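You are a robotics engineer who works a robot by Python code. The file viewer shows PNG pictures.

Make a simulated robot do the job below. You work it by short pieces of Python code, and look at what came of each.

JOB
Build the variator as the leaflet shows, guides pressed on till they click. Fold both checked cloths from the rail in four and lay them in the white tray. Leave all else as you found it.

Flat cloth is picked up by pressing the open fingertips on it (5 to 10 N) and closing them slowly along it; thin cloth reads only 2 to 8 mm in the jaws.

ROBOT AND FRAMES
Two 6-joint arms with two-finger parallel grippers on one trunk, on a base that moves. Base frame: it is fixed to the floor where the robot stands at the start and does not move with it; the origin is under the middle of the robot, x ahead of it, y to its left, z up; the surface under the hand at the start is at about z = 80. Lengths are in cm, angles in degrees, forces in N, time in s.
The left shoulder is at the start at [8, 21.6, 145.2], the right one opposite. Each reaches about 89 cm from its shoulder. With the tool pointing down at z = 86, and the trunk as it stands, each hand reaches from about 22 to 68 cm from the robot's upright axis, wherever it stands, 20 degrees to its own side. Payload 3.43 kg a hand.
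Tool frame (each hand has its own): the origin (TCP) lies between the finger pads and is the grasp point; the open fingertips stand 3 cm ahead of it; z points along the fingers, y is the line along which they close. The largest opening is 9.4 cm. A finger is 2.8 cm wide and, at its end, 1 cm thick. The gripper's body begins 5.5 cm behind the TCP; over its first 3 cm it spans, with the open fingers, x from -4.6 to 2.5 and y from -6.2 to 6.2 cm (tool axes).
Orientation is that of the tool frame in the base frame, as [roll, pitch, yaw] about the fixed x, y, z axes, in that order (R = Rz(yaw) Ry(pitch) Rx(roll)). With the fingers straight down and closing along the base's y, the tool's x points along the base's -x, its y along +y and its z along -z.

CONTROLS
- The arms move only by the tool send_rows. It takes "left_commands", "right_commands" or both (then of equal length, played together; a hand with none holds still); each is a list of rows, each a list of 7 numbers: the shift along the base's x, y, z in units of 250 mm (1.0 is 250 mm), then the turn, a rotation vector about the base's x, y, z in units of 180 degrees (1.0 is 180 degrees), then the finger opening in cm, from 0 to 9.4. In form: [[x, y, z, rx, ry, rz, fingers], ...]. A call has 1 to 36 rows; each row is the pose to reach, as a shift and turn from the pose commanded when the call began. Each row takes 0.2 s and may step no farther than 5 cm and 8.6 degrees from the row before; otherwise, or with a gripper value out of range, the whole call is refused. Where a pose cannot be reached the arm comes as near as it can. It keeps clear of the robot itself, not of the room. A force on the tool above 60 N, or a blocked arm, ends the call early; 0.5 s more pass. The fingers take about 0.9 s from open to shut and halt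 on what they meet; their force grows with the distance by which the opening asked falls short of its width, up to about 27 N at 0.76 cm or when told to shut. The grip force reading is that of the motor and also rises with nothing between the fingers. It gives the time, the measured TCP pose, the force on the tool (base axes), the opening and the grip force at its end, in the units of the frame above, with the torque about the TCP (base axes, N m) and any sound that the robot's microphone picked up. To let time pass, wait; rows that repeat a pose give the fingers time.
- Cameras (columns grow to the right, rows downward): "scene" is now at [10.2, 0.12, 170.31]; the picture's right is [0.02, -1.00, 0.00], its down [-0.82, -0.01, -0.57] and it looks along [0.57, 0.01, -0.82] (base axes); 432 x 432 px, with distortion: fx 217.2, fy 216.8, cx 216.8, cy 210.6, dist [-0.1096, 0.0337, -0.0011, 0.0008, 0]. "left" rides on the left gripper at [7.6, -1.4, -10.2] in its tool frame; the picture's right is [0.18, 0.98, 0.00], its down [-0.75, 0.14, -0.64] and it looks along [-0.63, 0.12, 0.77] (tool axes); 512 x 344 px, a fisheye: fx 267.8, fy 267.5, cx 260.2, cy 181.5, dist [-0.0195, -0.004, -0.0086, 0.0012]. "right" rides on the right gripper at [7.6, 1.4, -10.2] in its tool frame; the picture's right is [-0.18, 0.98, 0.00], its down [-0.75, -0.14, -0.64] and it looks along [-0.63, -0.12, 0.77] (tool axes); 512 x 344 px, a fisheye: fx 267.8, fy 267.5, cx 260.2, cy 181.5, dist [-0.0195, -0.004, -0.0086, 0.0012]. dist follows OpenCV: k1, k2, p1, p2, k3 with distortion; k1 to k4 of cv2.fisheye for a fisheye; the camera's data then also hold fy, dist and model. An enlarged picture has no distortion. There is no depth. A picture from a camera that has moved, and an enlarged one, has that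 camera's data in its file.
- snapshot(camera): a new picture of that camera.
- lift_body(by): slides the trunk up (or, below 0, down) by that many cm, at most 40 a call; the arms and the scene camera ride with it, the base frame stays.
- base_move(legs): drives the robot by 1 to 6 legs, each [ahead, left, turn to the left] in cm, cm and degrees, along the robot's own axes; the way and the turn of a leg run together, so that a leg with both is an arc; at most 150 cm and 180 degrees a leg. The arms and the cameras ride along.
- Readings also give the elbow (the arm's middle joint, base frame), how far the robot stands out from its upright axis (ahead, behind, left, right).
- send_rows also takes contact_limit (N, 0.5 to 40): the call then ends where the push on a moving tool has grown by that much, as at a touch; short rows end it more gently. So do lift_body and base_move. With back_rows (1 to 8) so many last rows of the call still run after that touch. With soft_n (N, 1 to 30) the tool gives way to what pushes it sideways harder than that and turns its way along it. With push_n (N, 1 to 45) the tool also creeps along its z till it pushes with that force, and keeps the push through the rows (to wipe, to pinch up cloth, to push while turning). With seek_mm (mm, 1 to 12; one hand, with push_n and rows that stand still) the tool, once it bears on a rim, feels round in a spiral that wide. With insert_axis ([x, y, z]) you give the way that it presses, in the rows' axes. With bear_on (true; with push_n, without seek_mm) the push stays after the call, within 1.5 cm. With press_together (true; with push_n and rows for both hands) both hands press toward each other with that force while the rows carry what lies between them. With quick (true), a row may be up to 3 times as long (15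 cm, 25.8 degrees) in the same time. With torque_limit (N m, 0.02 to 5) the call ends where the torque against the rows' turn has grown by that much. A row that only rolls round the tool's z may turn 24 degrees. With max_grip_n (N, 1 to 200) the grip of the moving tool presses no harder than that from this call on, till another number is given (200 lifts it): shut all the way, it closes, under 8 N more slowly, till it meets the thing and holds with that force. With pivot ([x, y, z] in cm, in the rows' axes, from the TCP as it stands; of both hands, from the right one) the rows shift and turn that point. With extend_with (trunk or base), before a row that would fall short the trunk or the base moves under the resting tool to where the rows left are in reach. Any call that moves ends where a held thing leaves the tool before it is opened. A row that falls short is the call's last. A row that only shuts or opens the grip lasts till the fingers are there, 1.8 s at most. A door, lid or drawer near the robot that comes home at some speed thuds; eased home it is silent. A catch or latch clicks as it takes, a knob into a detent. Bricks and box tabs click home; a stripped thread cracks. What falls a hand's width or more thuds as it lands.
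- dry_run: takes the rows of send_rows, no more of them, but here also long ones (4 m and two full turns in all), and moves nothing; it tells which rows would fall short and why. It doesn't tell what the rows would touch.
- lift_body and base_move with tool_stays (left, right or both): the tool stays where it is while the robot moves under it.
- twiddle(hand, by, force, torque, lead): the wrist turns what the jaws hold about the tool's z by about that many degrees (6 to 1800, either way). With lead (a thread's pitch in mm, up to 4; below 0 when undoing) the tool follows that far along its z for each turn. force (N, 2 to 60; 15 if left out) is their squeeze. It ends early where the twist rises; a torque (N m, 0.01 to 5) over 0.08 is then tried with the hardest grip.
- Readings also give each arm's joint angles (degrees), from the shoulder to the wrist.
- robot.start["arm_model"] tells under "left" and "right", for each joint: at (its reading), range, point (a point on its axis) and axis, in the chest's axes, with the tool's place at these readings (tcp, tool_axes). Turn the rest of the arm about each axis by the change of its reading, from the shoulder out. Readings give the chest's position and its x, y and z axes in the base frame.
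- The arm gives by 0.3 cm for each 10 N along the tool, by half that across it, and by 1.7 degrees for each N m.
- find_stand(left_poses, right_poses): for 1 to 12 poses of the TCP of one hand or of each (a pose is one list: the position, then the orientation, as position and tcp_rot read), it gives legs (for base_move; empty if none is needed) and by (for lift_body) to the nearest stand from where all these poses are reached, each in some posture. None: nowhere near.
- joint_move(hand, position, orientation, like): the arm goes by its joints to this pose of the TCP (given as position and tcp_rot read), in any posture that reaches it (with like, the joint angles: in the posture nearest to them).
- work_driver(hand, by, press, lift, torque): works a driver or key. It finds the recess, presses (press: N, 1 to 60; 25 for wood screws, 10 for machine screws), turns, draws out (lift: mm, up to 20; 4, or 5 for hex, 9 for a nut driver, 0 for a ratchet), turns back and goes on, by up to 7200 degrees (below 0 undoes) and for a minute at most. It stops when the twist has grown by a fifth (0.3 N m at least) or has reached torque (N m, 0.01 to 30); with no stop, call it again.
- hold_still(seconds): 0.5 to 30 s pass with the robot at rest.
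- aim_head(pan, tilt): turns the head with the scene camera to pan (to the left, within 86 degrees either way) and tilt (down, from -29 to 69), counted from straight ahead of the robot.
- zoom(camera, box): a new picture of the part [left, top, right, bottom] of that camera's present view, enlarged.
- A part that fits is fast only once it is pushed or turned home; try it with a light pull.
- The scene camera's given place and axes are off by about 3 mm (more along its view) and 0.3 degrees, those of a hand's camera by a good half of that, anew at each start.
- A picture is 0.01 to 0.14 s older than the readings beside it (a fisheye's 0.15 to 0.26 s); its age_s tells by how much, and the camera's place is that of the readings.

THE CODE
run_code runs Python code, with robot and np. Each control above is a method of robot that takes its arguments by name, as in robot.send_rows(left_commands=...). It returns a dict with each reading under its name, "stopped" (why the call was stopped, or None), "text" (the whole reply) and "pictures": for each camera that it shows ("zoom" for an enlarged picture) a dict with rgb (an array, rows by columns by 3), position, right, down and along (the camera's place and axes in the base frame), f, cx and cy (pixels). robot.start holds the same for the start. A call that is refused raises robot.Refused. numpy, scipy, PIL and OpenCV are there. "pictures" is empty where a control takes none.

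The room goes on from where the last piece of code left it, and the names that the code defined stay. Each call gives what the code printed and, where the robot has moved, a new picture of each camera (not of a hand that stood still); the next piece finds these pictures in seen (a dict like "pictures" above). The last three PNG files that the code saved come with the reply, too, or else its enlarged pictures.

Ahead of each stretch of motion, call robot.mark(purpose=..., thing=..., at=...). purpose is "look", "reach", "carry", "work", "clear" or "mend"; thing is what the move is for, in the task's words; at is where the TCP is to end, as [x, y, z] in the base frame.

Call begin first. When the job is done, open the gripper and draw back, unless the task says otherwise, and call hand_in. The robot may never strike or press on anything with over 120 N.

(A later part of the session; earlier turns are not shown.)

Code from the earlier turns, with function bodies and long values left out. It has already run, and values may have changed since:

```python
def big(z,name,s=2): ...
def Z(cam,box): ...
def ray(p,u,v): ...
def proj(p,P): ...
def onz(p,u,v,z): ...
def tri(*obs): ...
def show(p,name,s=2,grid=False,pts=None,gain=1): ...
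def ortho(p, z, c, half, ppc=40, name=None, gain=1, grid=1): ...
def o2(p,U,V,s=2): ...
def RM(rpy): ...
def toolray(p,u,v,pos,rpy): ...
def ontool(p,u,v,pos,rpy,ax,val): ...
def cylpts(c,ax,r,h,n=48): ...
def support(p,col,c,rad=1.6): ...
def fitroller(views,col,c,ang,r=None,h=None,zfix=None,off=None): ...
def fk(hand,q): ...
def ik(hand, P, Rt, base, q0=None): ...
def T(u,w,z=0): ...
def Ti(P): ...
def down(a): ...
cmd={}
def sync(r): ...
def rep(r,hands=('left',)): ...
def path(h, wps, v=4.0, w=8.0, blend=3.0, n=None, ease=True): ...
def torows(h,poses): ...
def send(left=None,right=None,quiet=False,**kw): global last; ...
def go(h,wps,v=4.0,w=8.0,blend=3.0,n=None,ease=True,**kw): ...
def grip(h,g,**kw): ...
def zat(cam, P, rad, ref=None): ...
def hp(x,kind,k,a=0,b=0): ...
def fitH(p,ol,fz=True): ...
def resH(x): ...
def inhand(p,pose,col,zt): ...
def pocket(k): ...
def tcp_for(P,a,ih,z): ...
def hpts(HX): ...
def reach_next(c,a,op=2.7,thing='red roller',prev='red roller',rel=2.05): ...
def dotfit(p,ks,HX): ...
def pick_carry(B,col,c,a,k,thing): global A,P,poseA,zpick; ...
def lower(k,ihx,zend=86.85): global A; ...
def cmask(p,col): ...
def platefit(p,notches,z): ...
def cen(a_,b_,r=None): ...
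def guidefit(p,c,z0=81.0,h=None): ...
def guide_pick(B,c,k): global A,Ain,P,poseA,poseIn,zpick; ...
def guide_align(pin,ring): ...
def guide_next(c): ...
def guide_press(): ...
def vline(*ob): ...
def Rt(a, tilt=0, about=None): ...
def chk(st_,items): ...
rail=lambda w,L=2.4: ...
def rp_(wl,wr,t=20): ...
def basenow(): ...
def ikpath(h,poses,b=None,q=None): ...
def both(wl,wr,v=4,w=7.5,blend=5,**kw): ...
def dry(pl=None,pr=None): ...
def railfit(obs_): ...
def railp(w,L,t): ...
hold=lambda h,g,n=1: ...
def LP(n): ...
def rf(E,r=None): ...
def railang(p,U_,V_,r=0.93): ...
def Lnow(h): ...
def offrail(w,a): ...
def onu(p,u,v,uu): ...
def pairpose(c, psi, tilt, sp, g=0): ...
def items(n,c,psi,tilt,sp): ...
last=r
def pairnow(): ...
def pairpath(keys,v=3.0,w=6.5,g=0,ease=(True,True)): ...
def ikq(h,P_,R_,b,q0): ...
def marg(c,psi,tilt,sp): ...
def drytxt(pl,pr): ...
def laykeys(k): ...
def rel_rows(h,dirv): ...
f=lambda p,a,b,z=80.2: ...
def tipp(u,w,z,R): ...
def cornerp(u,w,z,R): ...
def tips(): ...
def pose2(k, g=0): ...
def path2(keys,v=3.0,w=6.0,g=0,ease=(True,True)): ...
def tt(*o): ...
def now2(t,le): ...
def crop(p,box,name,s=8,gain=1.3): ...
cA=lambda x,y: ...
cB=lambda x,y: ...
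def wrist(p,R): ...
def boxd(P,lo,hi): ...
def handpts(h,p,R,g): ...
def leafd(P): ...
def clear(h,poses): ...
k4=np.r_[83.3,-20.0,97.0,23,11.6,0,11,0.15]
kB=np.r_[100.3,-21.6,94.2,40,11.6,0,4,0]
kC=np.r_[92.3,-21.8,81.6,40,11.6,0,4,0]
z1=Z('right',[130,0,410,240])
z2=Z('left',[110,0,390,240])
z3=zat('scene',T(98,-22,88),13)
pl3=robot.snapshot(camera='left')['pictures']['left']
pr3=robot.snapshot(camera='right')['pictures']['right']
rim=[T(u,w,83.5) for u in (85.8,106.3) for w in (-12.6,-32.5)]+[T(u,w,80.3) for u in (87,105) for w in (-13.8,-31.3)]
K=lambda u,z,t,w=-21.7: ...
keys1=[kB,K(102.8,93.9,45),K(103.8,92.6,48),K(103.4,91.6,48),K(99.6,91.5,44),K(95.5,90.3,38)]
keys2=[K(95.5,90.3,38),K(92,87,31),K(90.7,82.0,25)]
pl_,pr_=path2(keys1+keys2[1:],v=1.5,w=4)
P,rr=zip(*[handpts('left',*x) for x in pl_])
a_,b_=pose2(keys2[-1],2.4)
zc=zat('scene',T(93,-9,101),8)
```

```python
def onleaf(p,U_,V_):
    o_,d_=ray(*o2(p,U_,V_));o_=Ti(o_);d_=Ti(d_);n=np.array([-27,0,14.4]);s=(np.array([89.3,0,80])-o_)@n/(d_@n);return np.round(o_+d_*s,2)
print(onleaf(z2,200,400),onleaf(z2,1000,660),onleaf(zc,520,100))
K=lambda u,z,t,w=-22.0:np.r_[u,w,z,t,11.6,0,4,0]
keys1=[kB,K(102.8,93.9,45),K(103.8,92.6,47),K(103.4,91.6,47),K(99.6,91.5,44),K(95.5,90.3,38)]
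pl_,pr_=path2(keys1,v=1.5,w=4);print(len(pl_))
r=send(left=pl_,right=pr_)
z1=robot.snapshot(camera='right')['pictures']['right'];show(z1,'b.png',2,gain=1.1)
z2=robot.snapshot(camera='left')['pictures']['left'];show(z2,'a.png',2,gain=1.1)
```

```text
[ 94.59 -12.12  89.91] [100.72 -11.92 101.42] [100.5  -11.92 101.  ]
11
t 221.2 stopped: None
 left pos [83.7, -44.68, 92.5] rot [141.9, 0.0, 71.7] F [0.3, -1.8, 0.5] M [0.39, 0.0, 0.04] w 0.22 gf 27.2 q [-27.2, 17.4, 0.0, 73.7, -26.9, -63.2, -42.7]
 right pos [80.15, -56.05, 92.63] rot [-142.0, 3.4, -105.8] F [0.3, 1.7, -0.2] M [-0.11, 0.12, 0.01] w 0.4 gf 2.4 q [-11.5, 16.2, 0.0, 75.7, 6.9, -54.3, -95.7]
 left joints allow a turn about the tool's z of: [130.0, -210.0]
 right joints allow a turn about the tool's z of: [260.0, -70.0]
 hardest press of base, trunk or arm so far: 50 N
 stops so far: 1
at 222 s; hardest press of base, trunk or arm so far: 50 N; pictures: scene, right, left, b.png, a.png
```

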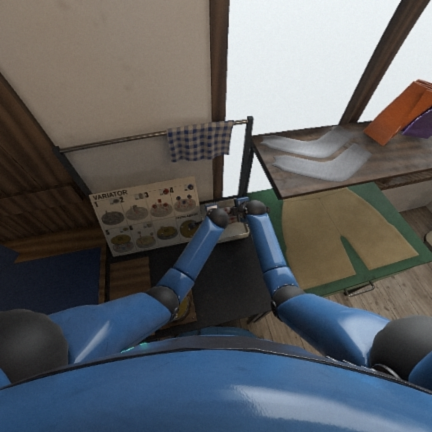

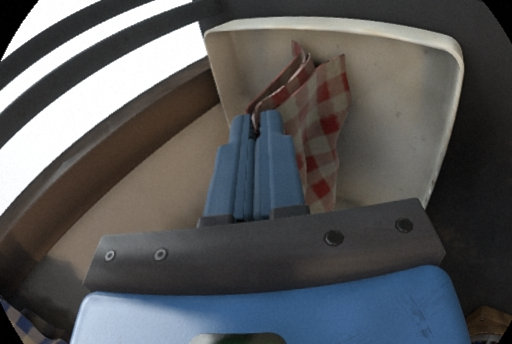

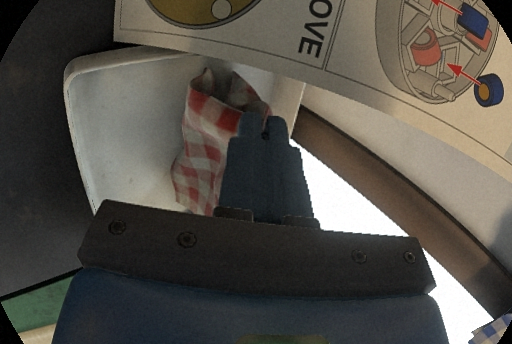

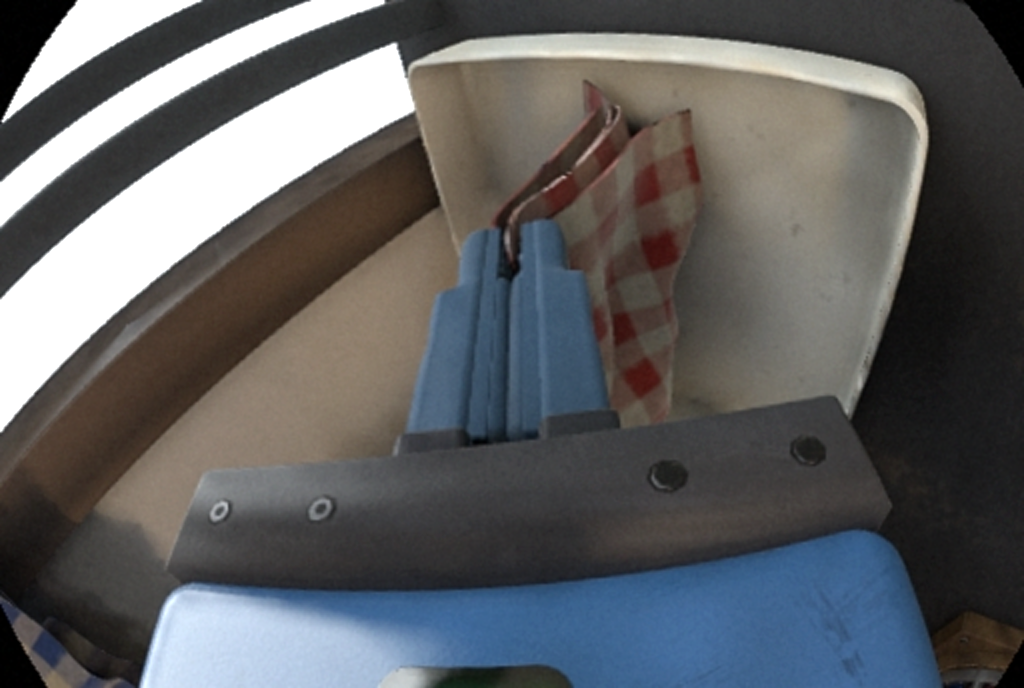

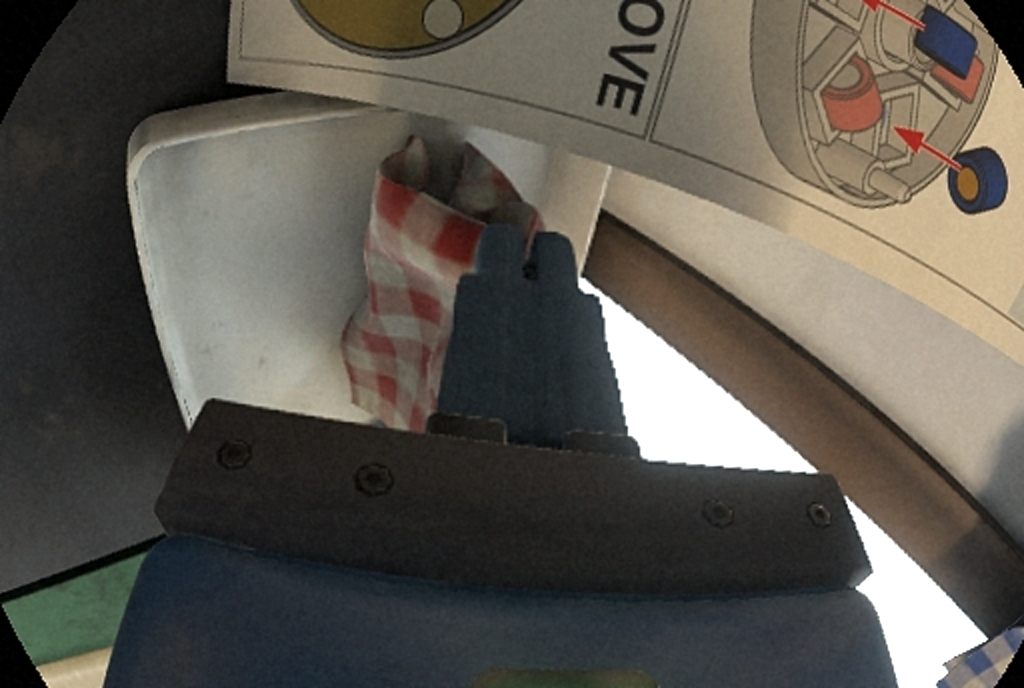

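```python
z1=Z('right',[240,10,400,170]);show(z1,'b.png',2,gain=1.5)
z2=Z('left',[130,50,300,220]);show(z2,'a.png',2,gain=1.5)
z3=zat('scene',T(96,-24,83),8);show(z3,'c.png',2,gain=1.5)
```

```text
at 222 s; hardest press of base, trunk or arm so far: 50 N; pictures: b.png, a.png, c.png
```

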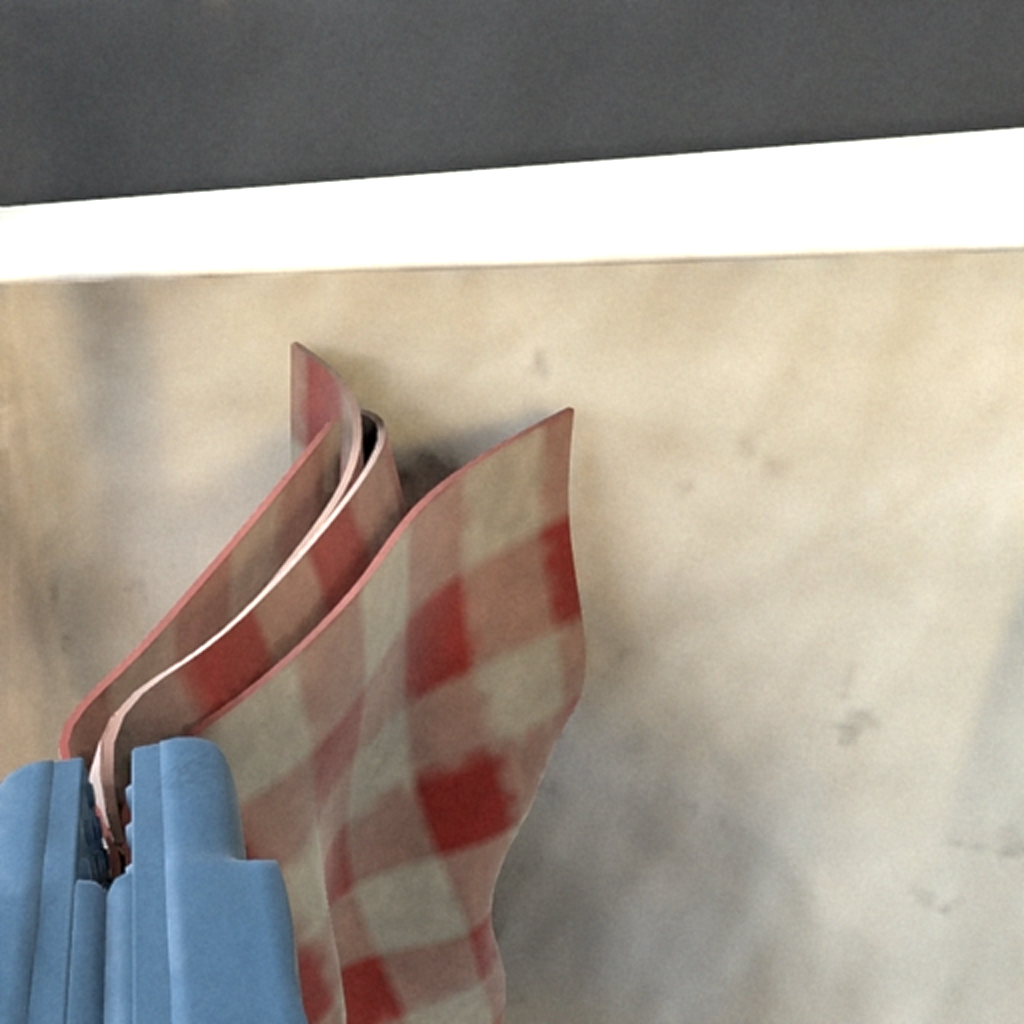

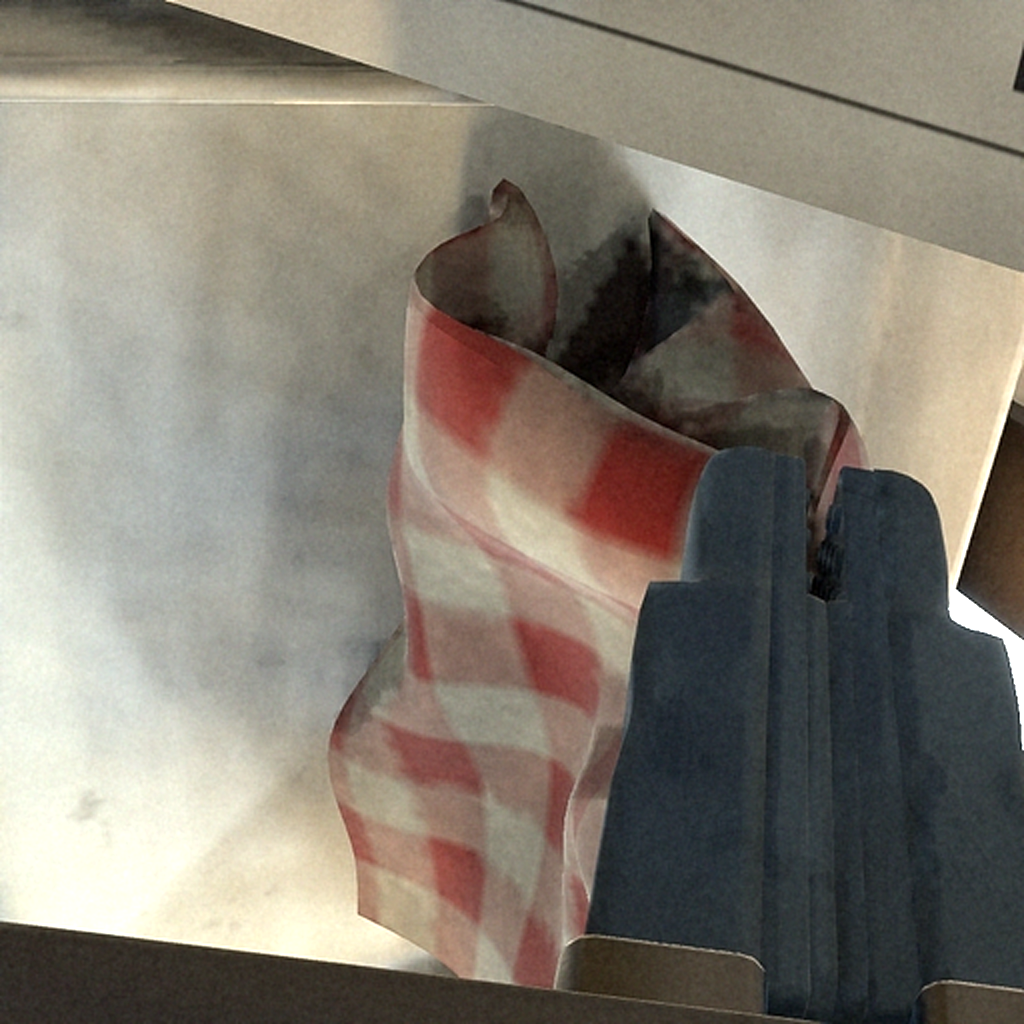

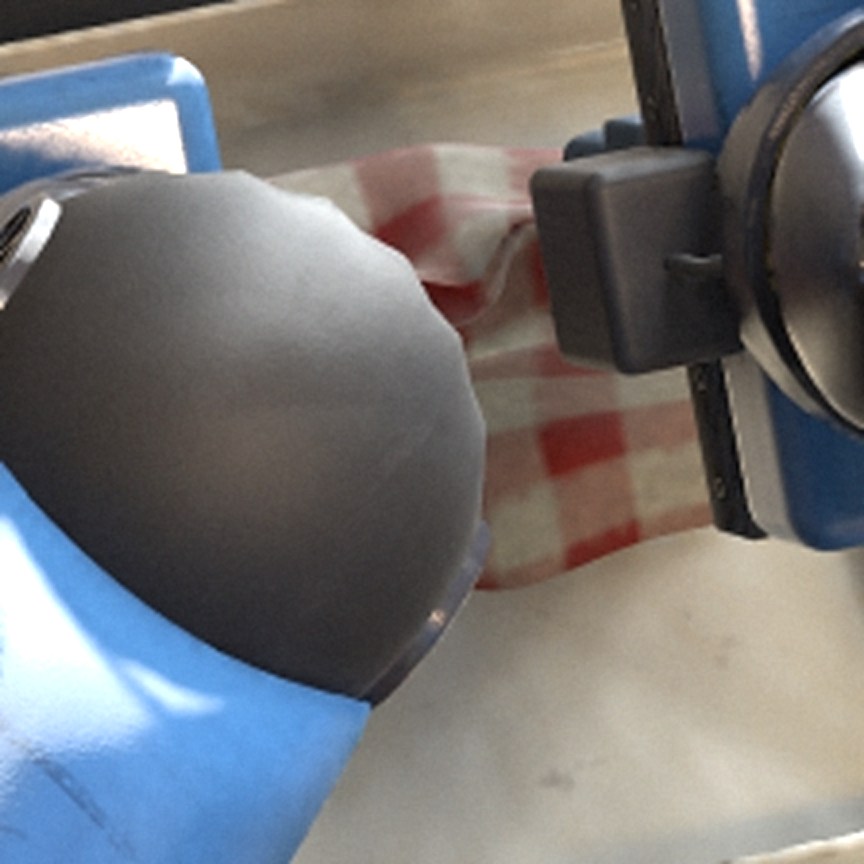

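```python
print('near outer corner',tt(o2(z1,572,408),o2(z2,358,913)))
print('bulge',tt(o2(z1,585,680),o2(z2,330,755),o2(z3,490,588)))
print('near crease end',f(z2,503,185,80.6),'far crease end',f(z2,655,212,80.6))
print('far inner corner',f(z1,295,343,80.5),'far outer corner',f(z1,330,423,81.5))
o_,d_=ray(*o2(z2,415,275));print([np.round(Ti(o_+d_*s),1) for s in (16,18,20,22)])
print([Ti(x) for x in tips()])
```

```text
near outer corner (array([ 94.29, -29.73,  80.41]), [0.021, 0.021])
bulge (array([ 93.94, -25.16,  80.25]), [0.232, 0.264, 0.417])
near crease end [ 96.8  -15.16  80.6 ] far crease end [ 99.61 -15.64  80.6 ]
far inner corner [ 98.88 -30.62  80.5 ] far outer corner [ 97.71 -29.81  81.5 ]
[array([ 92.6, -14.1,  86.2]), array([ 93.4, -14.8,  84.6]), array([ 94.3, -15.5,  82.9]), array([ 95.1, -16.2,  81.2])]
[array([ 95.5, -16.2,  90.3]), array([ 95.5, -27.8,  90.3])]
at 222 s; hardest press of base, trunk or arm so far: 50 N; pictures: none, as the robot has not moved
```

```python
K=lambda u,z,t,sk=0,w=-22.0:np.r_[u,w,z,t,np.sqrt(11.6**2-sk**2),sk,4,0]
keys=[K(95.5,90.3,38),K(96.8,93.6,41,0.3),K(101.5,95.6,47,1.6),K(104.6,95.0,50,2.5),K(104.3,92.5,50,2.5),K(102.3,90.7,47,2.0),K(98.5,88.2,40,1.2),K(94.5,85.2,32,.5),K(91,82.0,25)]
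pl_,pr_=path2(keys,v=1.6,w=4);print(len(pl_),drytxt(pl_,pr_));clear('left',pl_);clear('right',pr_)
P,rr=zip(*[handpts('left',*x) for x in pl_]);print('camera-leaflet',[round(float((leafd(p)-r_)[3:5].min()),1) for p,r_ in zip(P,rr)])
```

```text
23 every row is in reach
left {'leaflet': (1.6, 13, 24), 'rim': (1.7, 22, 53), 'wall': (5.0, 9, 31), 'bench': (1.7, 22, 38)}
right {'shelf': (2.9, 4, 0), 'post': (3.3, 9, 52), 'rim': (1.8, 22, 48), 'bench': (1.6, 22, 45)}
camera-leaflet [10.2, 10.5, 10.6, 10.1, 9.2, 8.2, 6.9, 5.6, 4.1, 3.3, 2.8, 3.3, 4.1, 4.8, 5.5, 6.2, 6.8, 7.3, 7.8, 8.2, 8.5, 8.7, 8.7]
at 222 s; hardest press of base, trunk or arm so far: 50 N; pictures: scene
```

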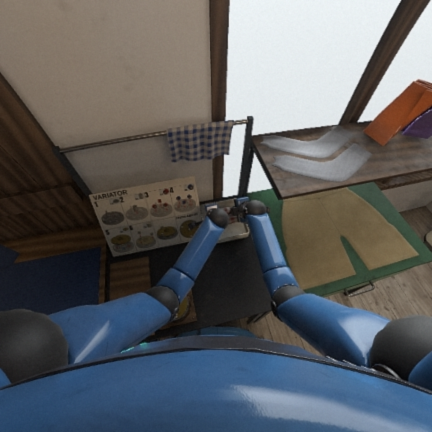

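```python
robot.mark(purpose='mend',thing='red checked cloth',at=[float(x) for x in pose2(keys[-1])[0][0]])
r=send(left=pl_,right=pr_)
z1=robot.snapshot(camera='right')['pictures']['right'];show(z1,'b.png',2,gain=1.1)
z2=robot.snapshot(camera='left')['pictures']['left'];show(z2,'a.png',2,gain=1.1)
z3=zat('scene',T(96,-22,81),13);show(z3,'c.png',2,gain=1.5)
```

```text
t 226.8 stopped: None
 left pos [79.91, -43.56, 84.72] rot [155.1, -0.1, 71.8] F [-0.4, -0.1, 3.1] M [0.11, -0.16, -0.17] w 0.22 gf 26.9 q [-27.2, 19.8, 0.0, 60.3, -18.3, -62.2, -42.8]
 right pos [76.43, -54.73, 84.79] rot [-155.0, 3.8, -106.5] F [0.6, 0.9, 2.3] M [0.0, 0.01, 0.0] w 0.3 gf 27.1 q [-11.6, 18.0, 0.0, 63.0, 6.1, -56.4, -95.4]
 left joints allow a turn about the tool's z of: [130.0, -210.0]
 right joints allow a turn about the tool's z of: [260.0, -70.0]
 hardest press of base, trunk or arm so far: 50 N
 stops so far: 1
at 227 s; hardest press of base, trunk or arm so far: 50 N; pictures: scene, right, left, b.png, a.png, c.png
```

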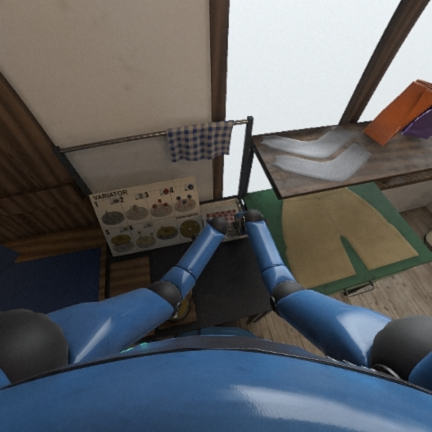

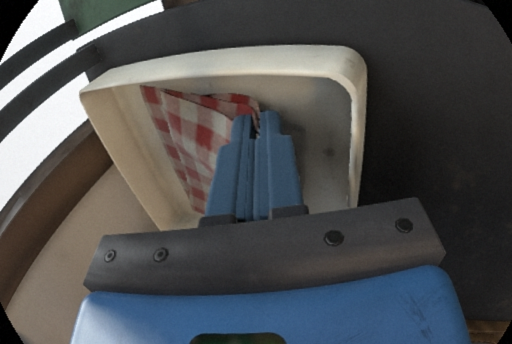

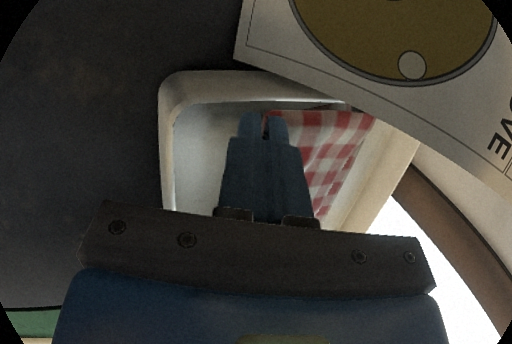

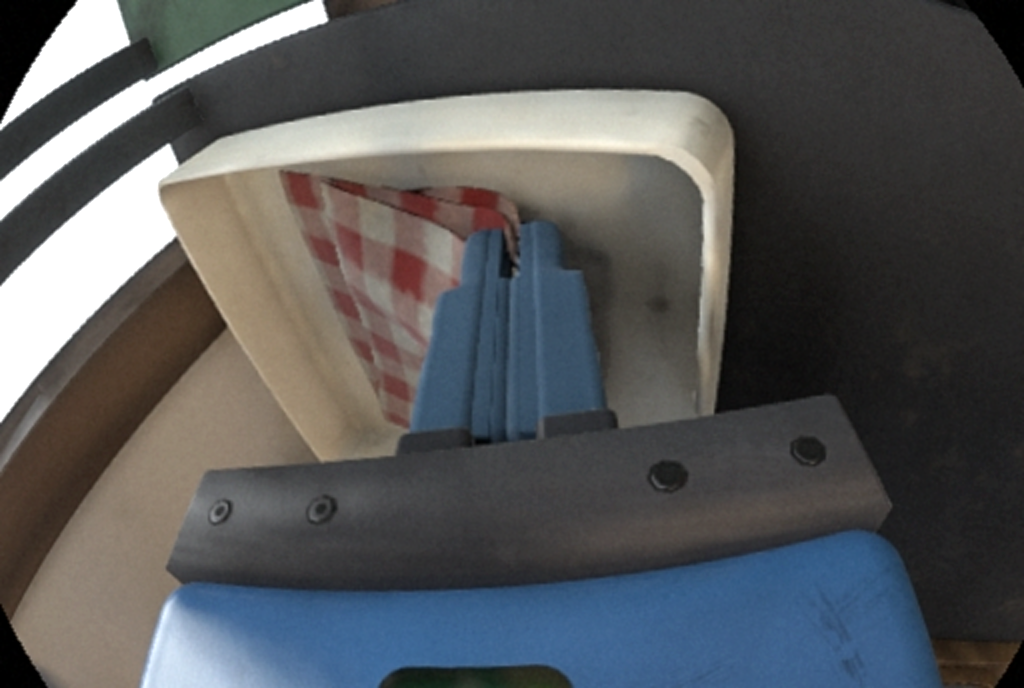

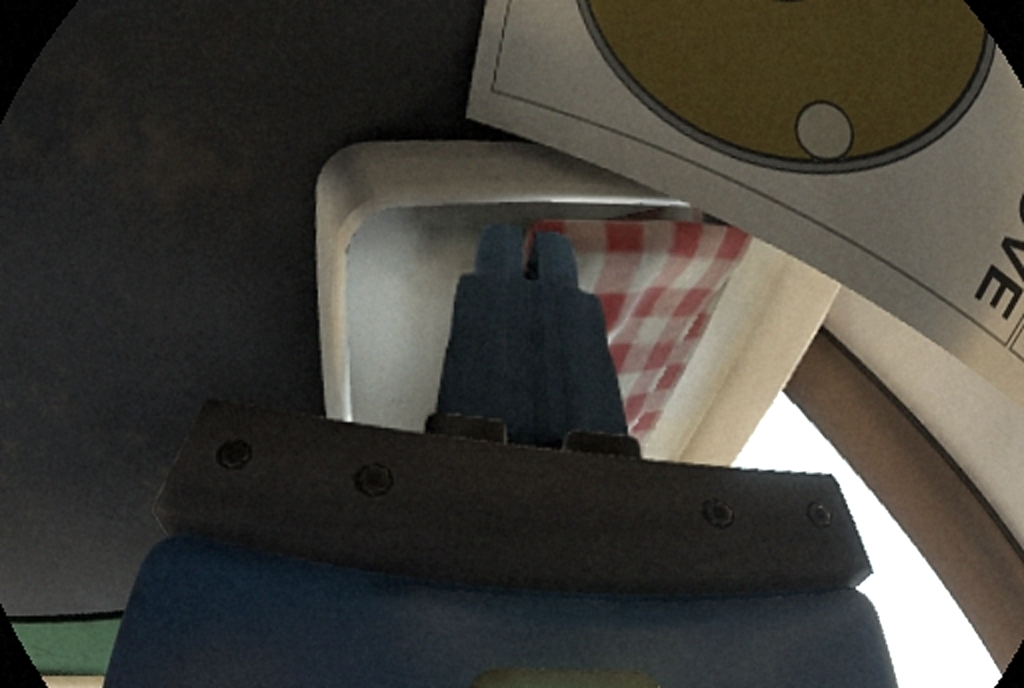

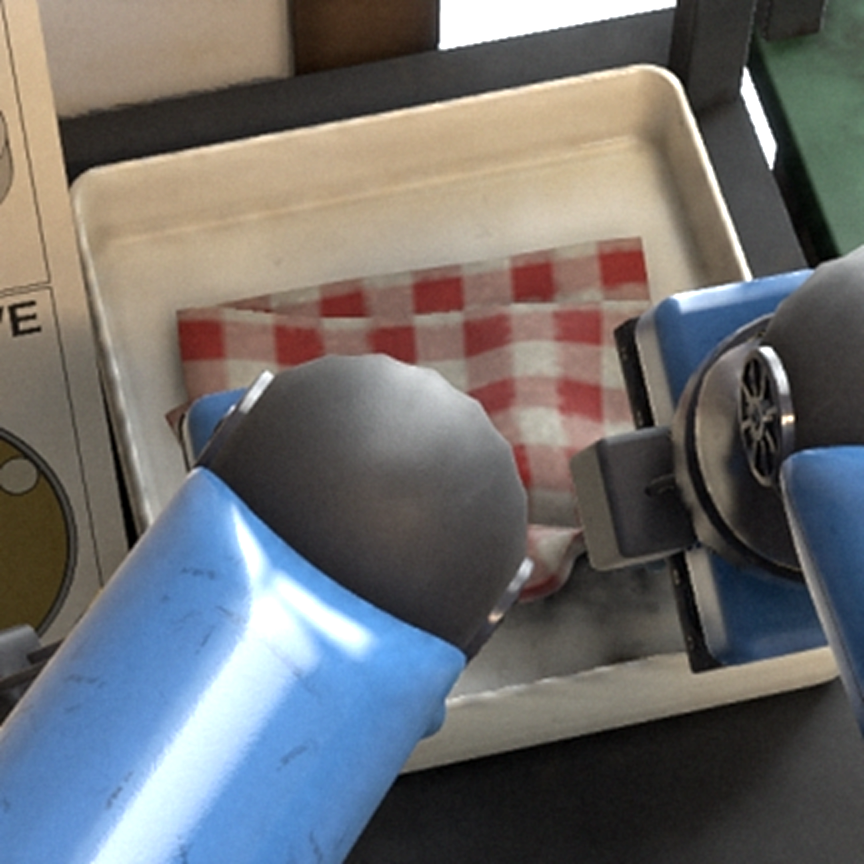

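```python
z1=Z('right',[120,50,290,200]);show(z1,'b.png',2,gain=1.3)
z2=Z('left',[240,70,400,200]);show(z2,'a.png',2,gain=1.3)
print(f(z3,178,310,81),f(z3,165,418,80.6),f(z3,640,238,80.8),f(z3,650,298,81))
```

```text
[101.99 -15.34  81.  ] [ 98.46 -14.22  80.6 ] [101.57 -30.1   80.8 ] [ 99.18 -29.74  81.  ]
at 227 s; hardest press of base, trunk or arm so far: 50 N; pictures: b.png, a.png
```

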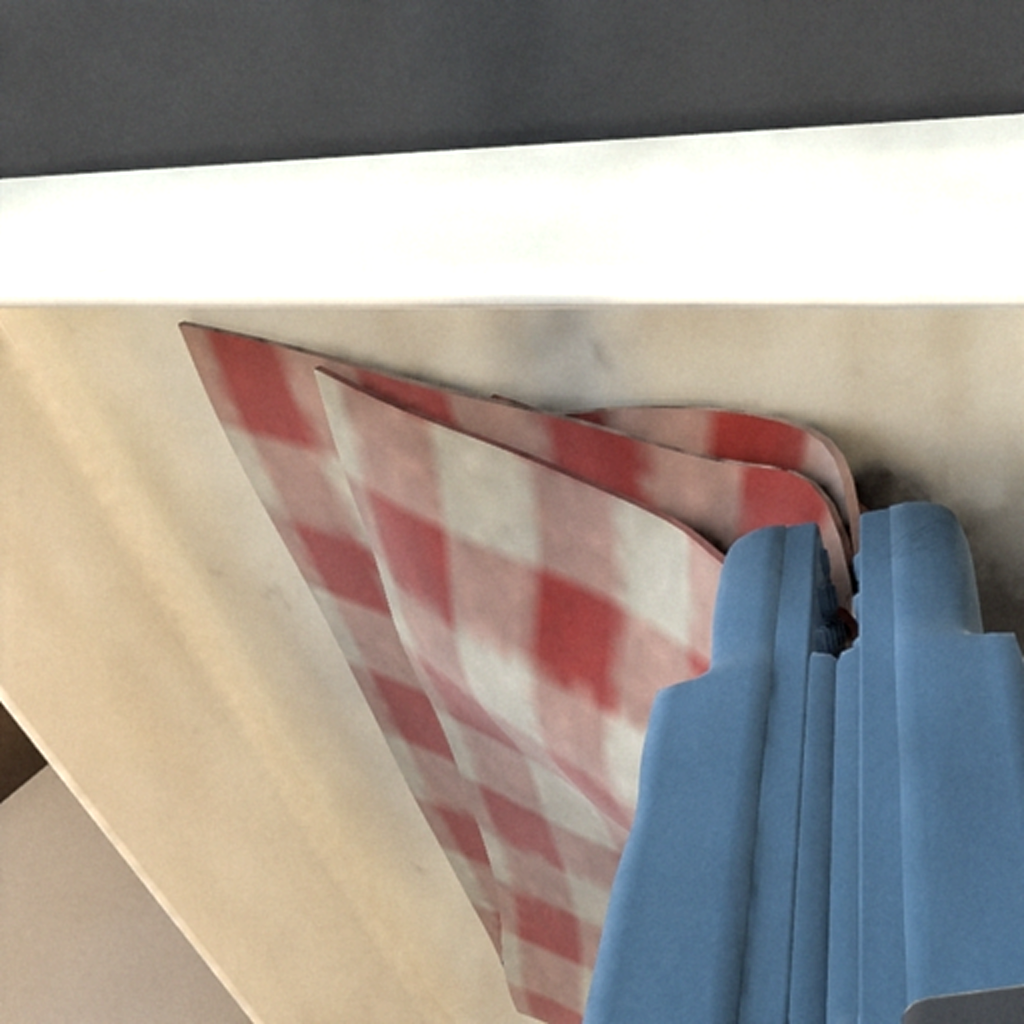

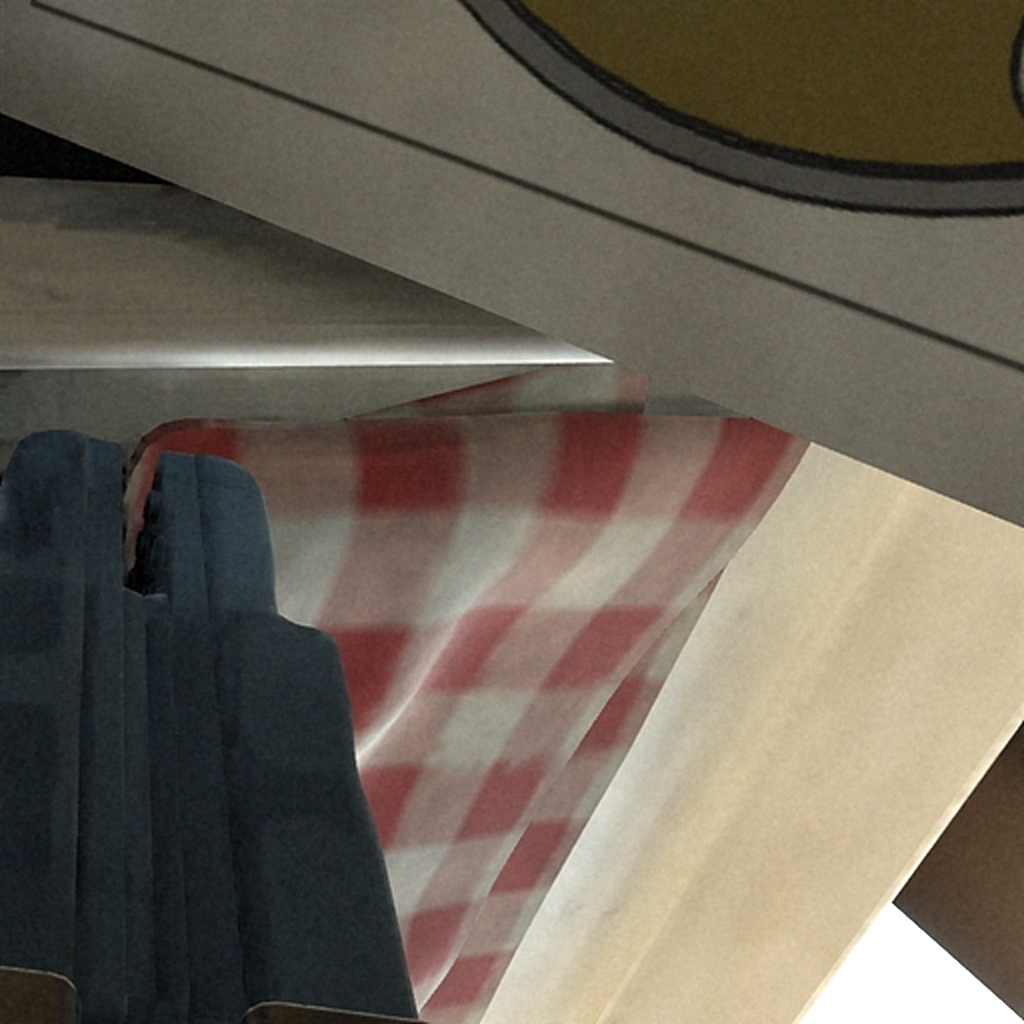

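```python
print(f(z1,495,397,80.4),f(z1,180,323,80.8),f(z1,316,368,81))
for u,z,t in [(88.8,82.0,10),(88.6,82.2,6),(88.4,82.4,8),(88.5,82.0,2)]:
    for g in (0,1.6):
        a_,b_=pose2(K(u,z,t),g);print(u,z,t,g);clear('left',[a_]);clear('right',[b_])
```

```text
[ 96.58 -29.77  80.4 ] [101.17 -30.93  80.8 ] [ 98.79 -30.42  81.  ]
88.8 82.0 10 0
left {'leaflet': (2.2, 0, 24), 'rim': (0.5, 0, 40), 'bench': (1.9, 0, 30)}
right {'rim': (0.5, 0, 47), 'bench': (1.9, 0, 44)}
88.8 82.0 10 1.6
left {'leaflet': (2.2, 0, 24), 'rim': (0.1, 0, 40), 'bench': (1.8, 0, 37)}
right {'rim': (-0.0, 0, 47), 'bench': (1.7, 0, 44)}
88.6 82.2 6 0
left {'leaflet': (1.9, 0, 24), 'rim': (0.7, 0, 40), 'bench': (2.2, 0, 30)}
right {'rim': (0.6, 0, 47), 'bench': (2.1, 0, 44)}
88.6 82.2 6 1.6
left {'leaflet': (1.9, 0, 24), 'rim': (0.4, 0, 38), 'bench': (2.1, 0, 37)}
right {'rim': (0.3, 0, 46), 'bench': (2.0, 0, 44)}
88.4 82.4 8 0
left {'leaflet': (2.4, 0, 24), 'rim': (0.7, 0, 40), 'bench': (2.4, 0, 30)}
right {'rim': (0.6, 0, 47), 'bench': (2.3, 0, 44)}
88.4 82.4 8 1.6
left {'leaflet': (2.4, 0, 24), 'rim': (0.2, 0, 38), 'bench': (2.2, 0, 37)}
right {'rim': (0.2, 0, 31), 'bench': (2.1, 0, 44)}
88.5 82.0 2 0
left {'leaflet': (1.6, 0, 24), 'rim': (0.6, 0, 40), 'bench': (1.9, 0, 30)}
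right {'rim': (0.6, 0, 47), 'bench': (1.9, 0, 44)}
88.5 82.0 2 1.6
left {'leaflet': (1.6, 0, 24), 'rim': (0.3, 0, 52), 'bench': (1.9, 0, 37)}
right {'rim': (0.3, 0, 46), 'bench': (1.8, 0, 44)}
at 227 s; hardest press of base, trunk or arm so far: 50 N; pictures: none, as the robot has not moved
```

```python
kE=K(88.7,82.2,6)
robot.mark(purpose='work',thing='red checked cloth',at=[float(x) for x in pose2(kE)[0][0]])
pl_,pr_=path2([K(91,82,25),K(90,82.2,15),kE],v=1.0,w=5);print(len(pl_));clear('left',pl_);clear('right',pr_)
r=send(left=pl_,right=pr_)
z1=Z('right',[100,40,330,220]);show(z1,'b.png',2,gain=1.3)
z2=Z('left',[200,60,420,220]);show(z2,'a.png',2,gain=1.3)
z3=zat('scene',T(96,-22,81),13);show(z3,'c.png',2,gain=1.5)
```

```text
7
left {'leaflet': (1.9, 6, 24), 'rim': (0.7, 6, 54), 'bench': (1.8, 0, 38)}
right {'rim': (0.7, 6, 47), 'bench': (1.7, 0, 45)}
t 228.7 stopped: None
 left pos [78.71, -43.01, 85.13] rot [174.1, 0.3, 71.7] F [0.7, 0.0, 1.4] M [-0.06, -0.17, -0.16] w 0.22 gf 27.0 q [-23.1, 26.7, 0.0, 53.7, -3.4, -75.5, -52.4]
 right pos [75.12, -54.35, 85.22] rot [-174.2, 4.0, -107.7] F [1.1, 1.0, 2.2] M [-0.17, -0.08, 0.08] w 0.3 gf 27.2 q [-11.9, 27.7, 0.0, 52.1, 4.3, -74.2, -93.3]
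 left joints allow a turn about the tool's z of: [120.0, -220.0]
 right joints allow a turn about the tool's z of: [260.0, -80.0]
 hardest press of base, trunk or arm so far: 50 N
 stops so far: 1
at 229 s; hardest press of base, trunk or arm so far: 50 N; pictures: scene, right, left, b.png, a.png, c.png
```

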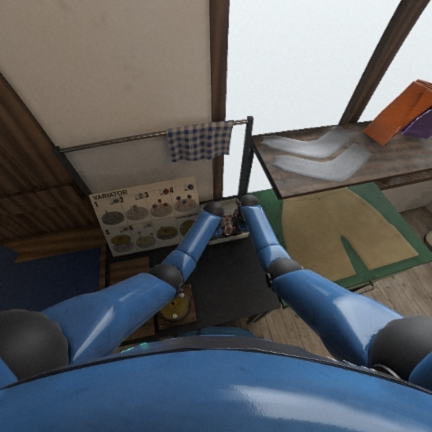

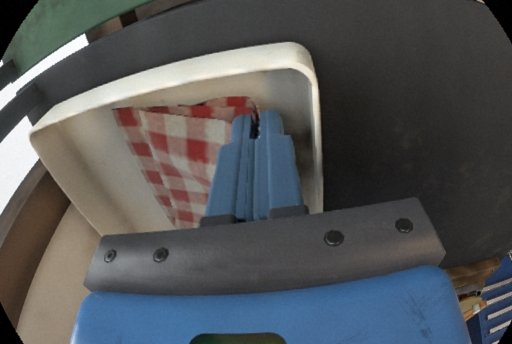

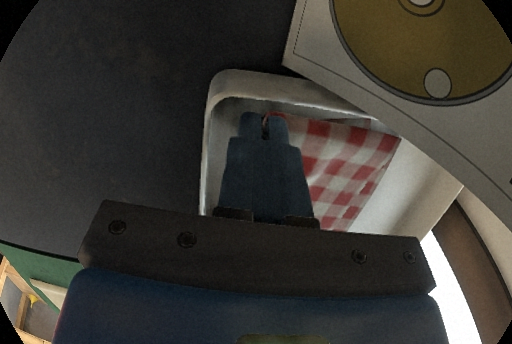

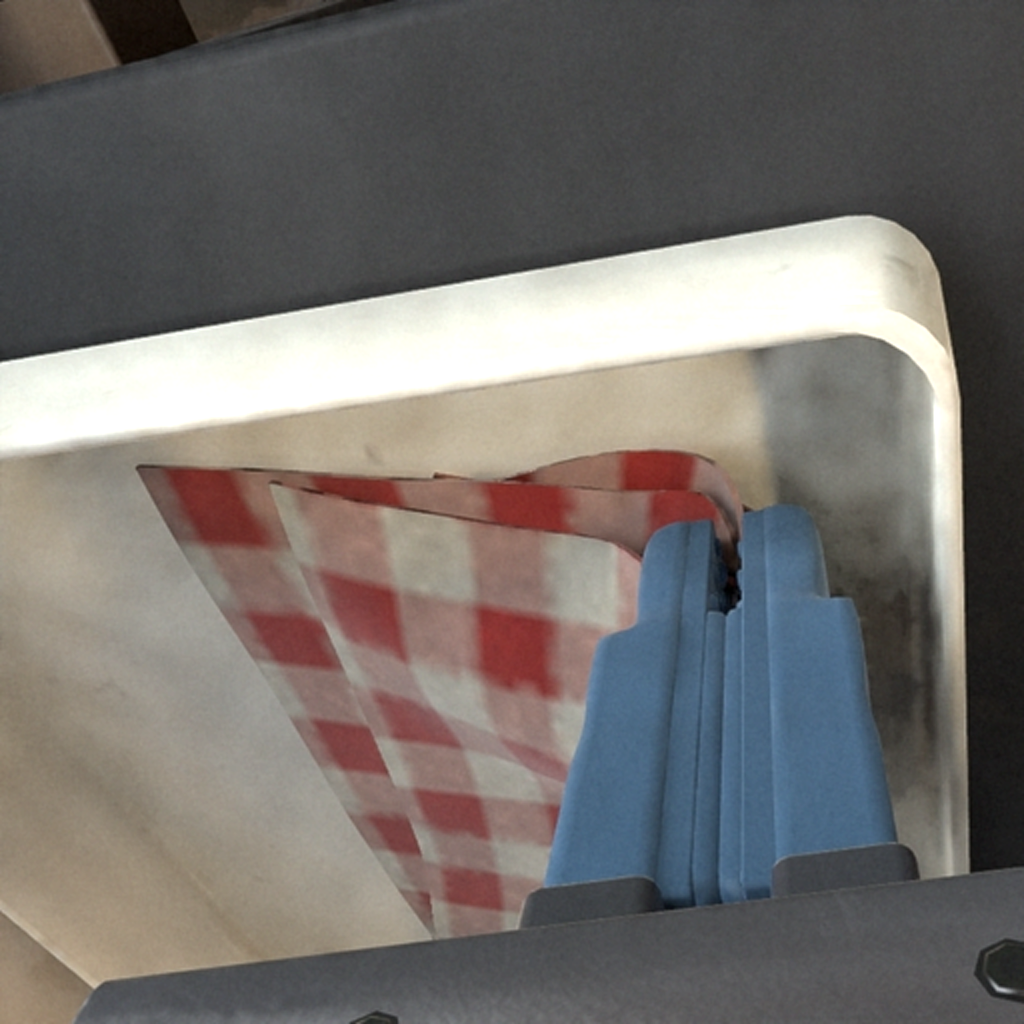

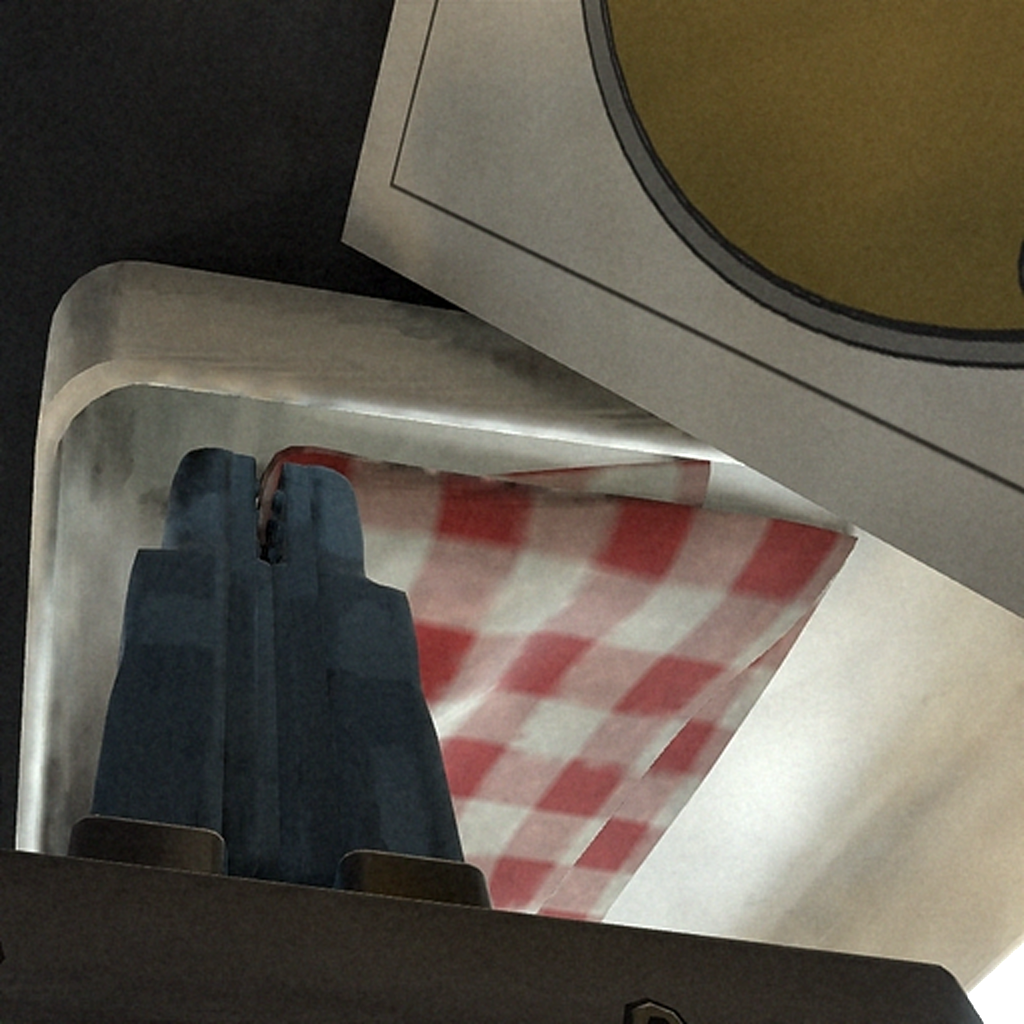

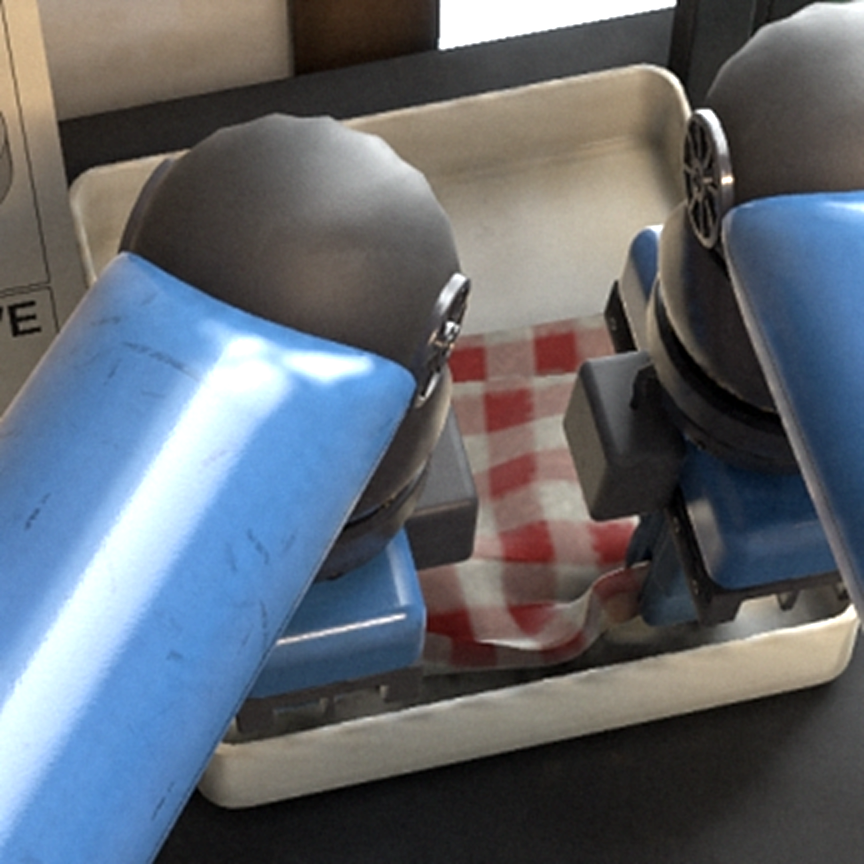

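```python
print('right: bottom outer',f(z1,435,474,80.4),'top inner',f(z1,137,466,80.8),'top outer',f(z1,272,484,81))
print('left: bottom crease',f(z2,710,462,80.6),'top crease',f(z2,855,538,81.0))
z1=Z('right',[170,80,280,150]);show(z1,'b.png',2,gain=1.3)
z3=zat('scene',T(89,-23,82),6);show(z3,'c.png',2,gain=1.8)
```

```text
right: bottom outer [ 93.82 -29.87  80.4 ] top inner [ 98.73 -30.91  80.8 ] top outer [ 96.37 -30.36  81.  ]
left: bottom crease [ 96.03 -14.48  80.6 ] top crease [ 99.07 -15.3   81.  ]
at 229 s; hardest press of base, trunk or arm so far: 50 N; pictures: b.png, c.png
```

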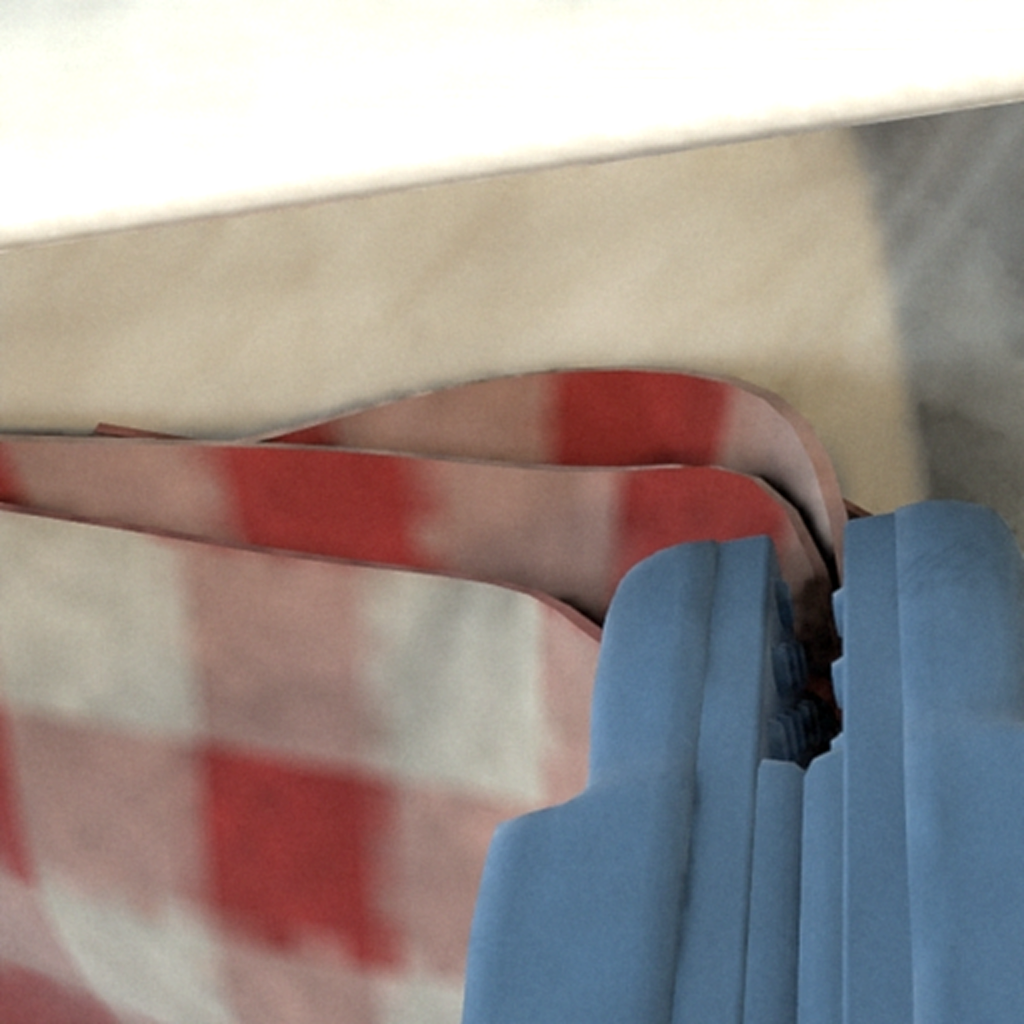

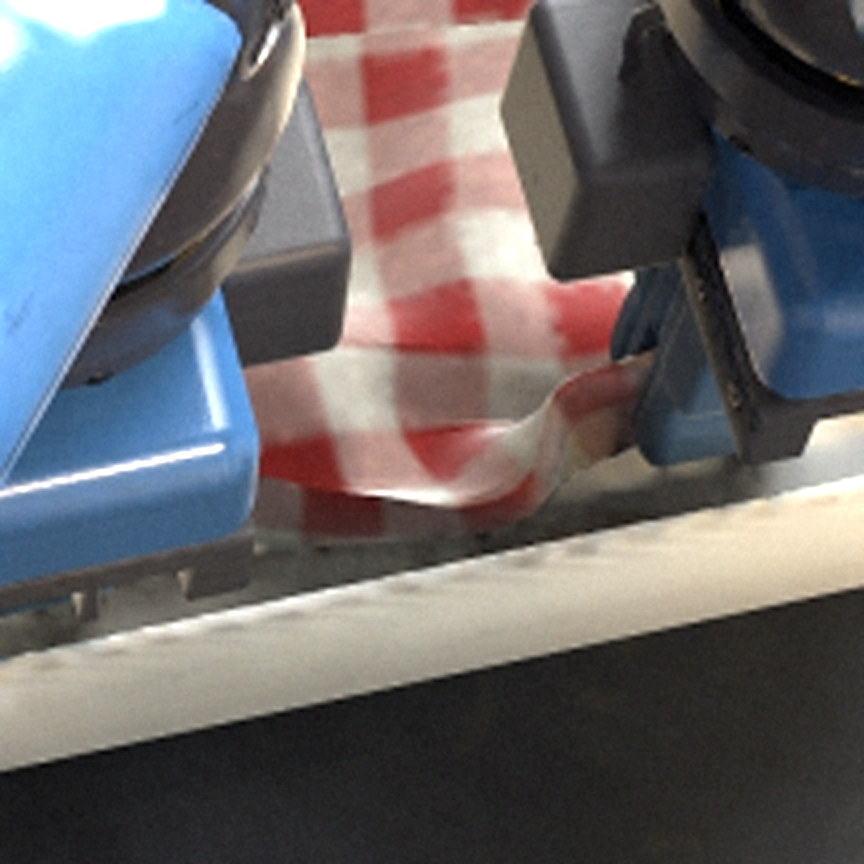

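```python
kF=K(92.2,81.6,40)
robot.mark(purpose='work',thing='red checked cloth',at=[float(x) for x in pose2(kF)[0][0]])
pl_,pr_=path2([kE,K(90.6,82.2,22),kF],v=1.0,w=5);print(len(pl_));clear('left',pl_);clear('right',pr_)
r=send(left=pl_,right=pr_)
z1=Z('right',[130,40,360,220]);show(z1,'b.png',2,gain=1.3)
z2=Z('left',[180,50,400,220]);show(z2,'a.png',2,gain=1.3)
z3=zat('scene',T(96,-22,81),13);show(z3,'c.png',2,gain=1.5)
```

```text
10
left {'leaflet': (1.9, 0, 24), 'rim': (0.8, 0, 40), 'bench': (1.1, 9, 38)}
right {'rim': (0.7, 0, 47), 'bench': (1.0, 9, 45)}
t 230.9 stopped: None
 left pos [80.45, -43.73, 84.01] rot [139.8, 0.2, 71.5] F [-2.1, 0.6, 4.5] M [0.11, -0.14, -0.06] w 0.22 gf 26.9 q [-30.6, 16.1, 0.0, 58.9, -35.9, -49.7, -28.3]
 right pos [76.94, -55.0, 83.97] rot [-140.3, 3.5, -105.5] F [0.2, 1.8, 0.5] M [-0.03, -0.13, -0.1] w 0.28 gf 27.7 q [-11.2, 12.9, 0.0, 63.6, 10.0, -37.6, -99.9]
 left joints allow a turn about the tool's z of: [140.0, -200.0]
 right joints allow a turn about the tool's z of: [270.0, -70.0]
 hardest press of base, trunk or arm so far: 50 N
 stops so far: 1
at 231 s; hardest press of base, trunk or arm so far: 50 N; pictures: scene, right, left, b.png, a.png, c.png
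```

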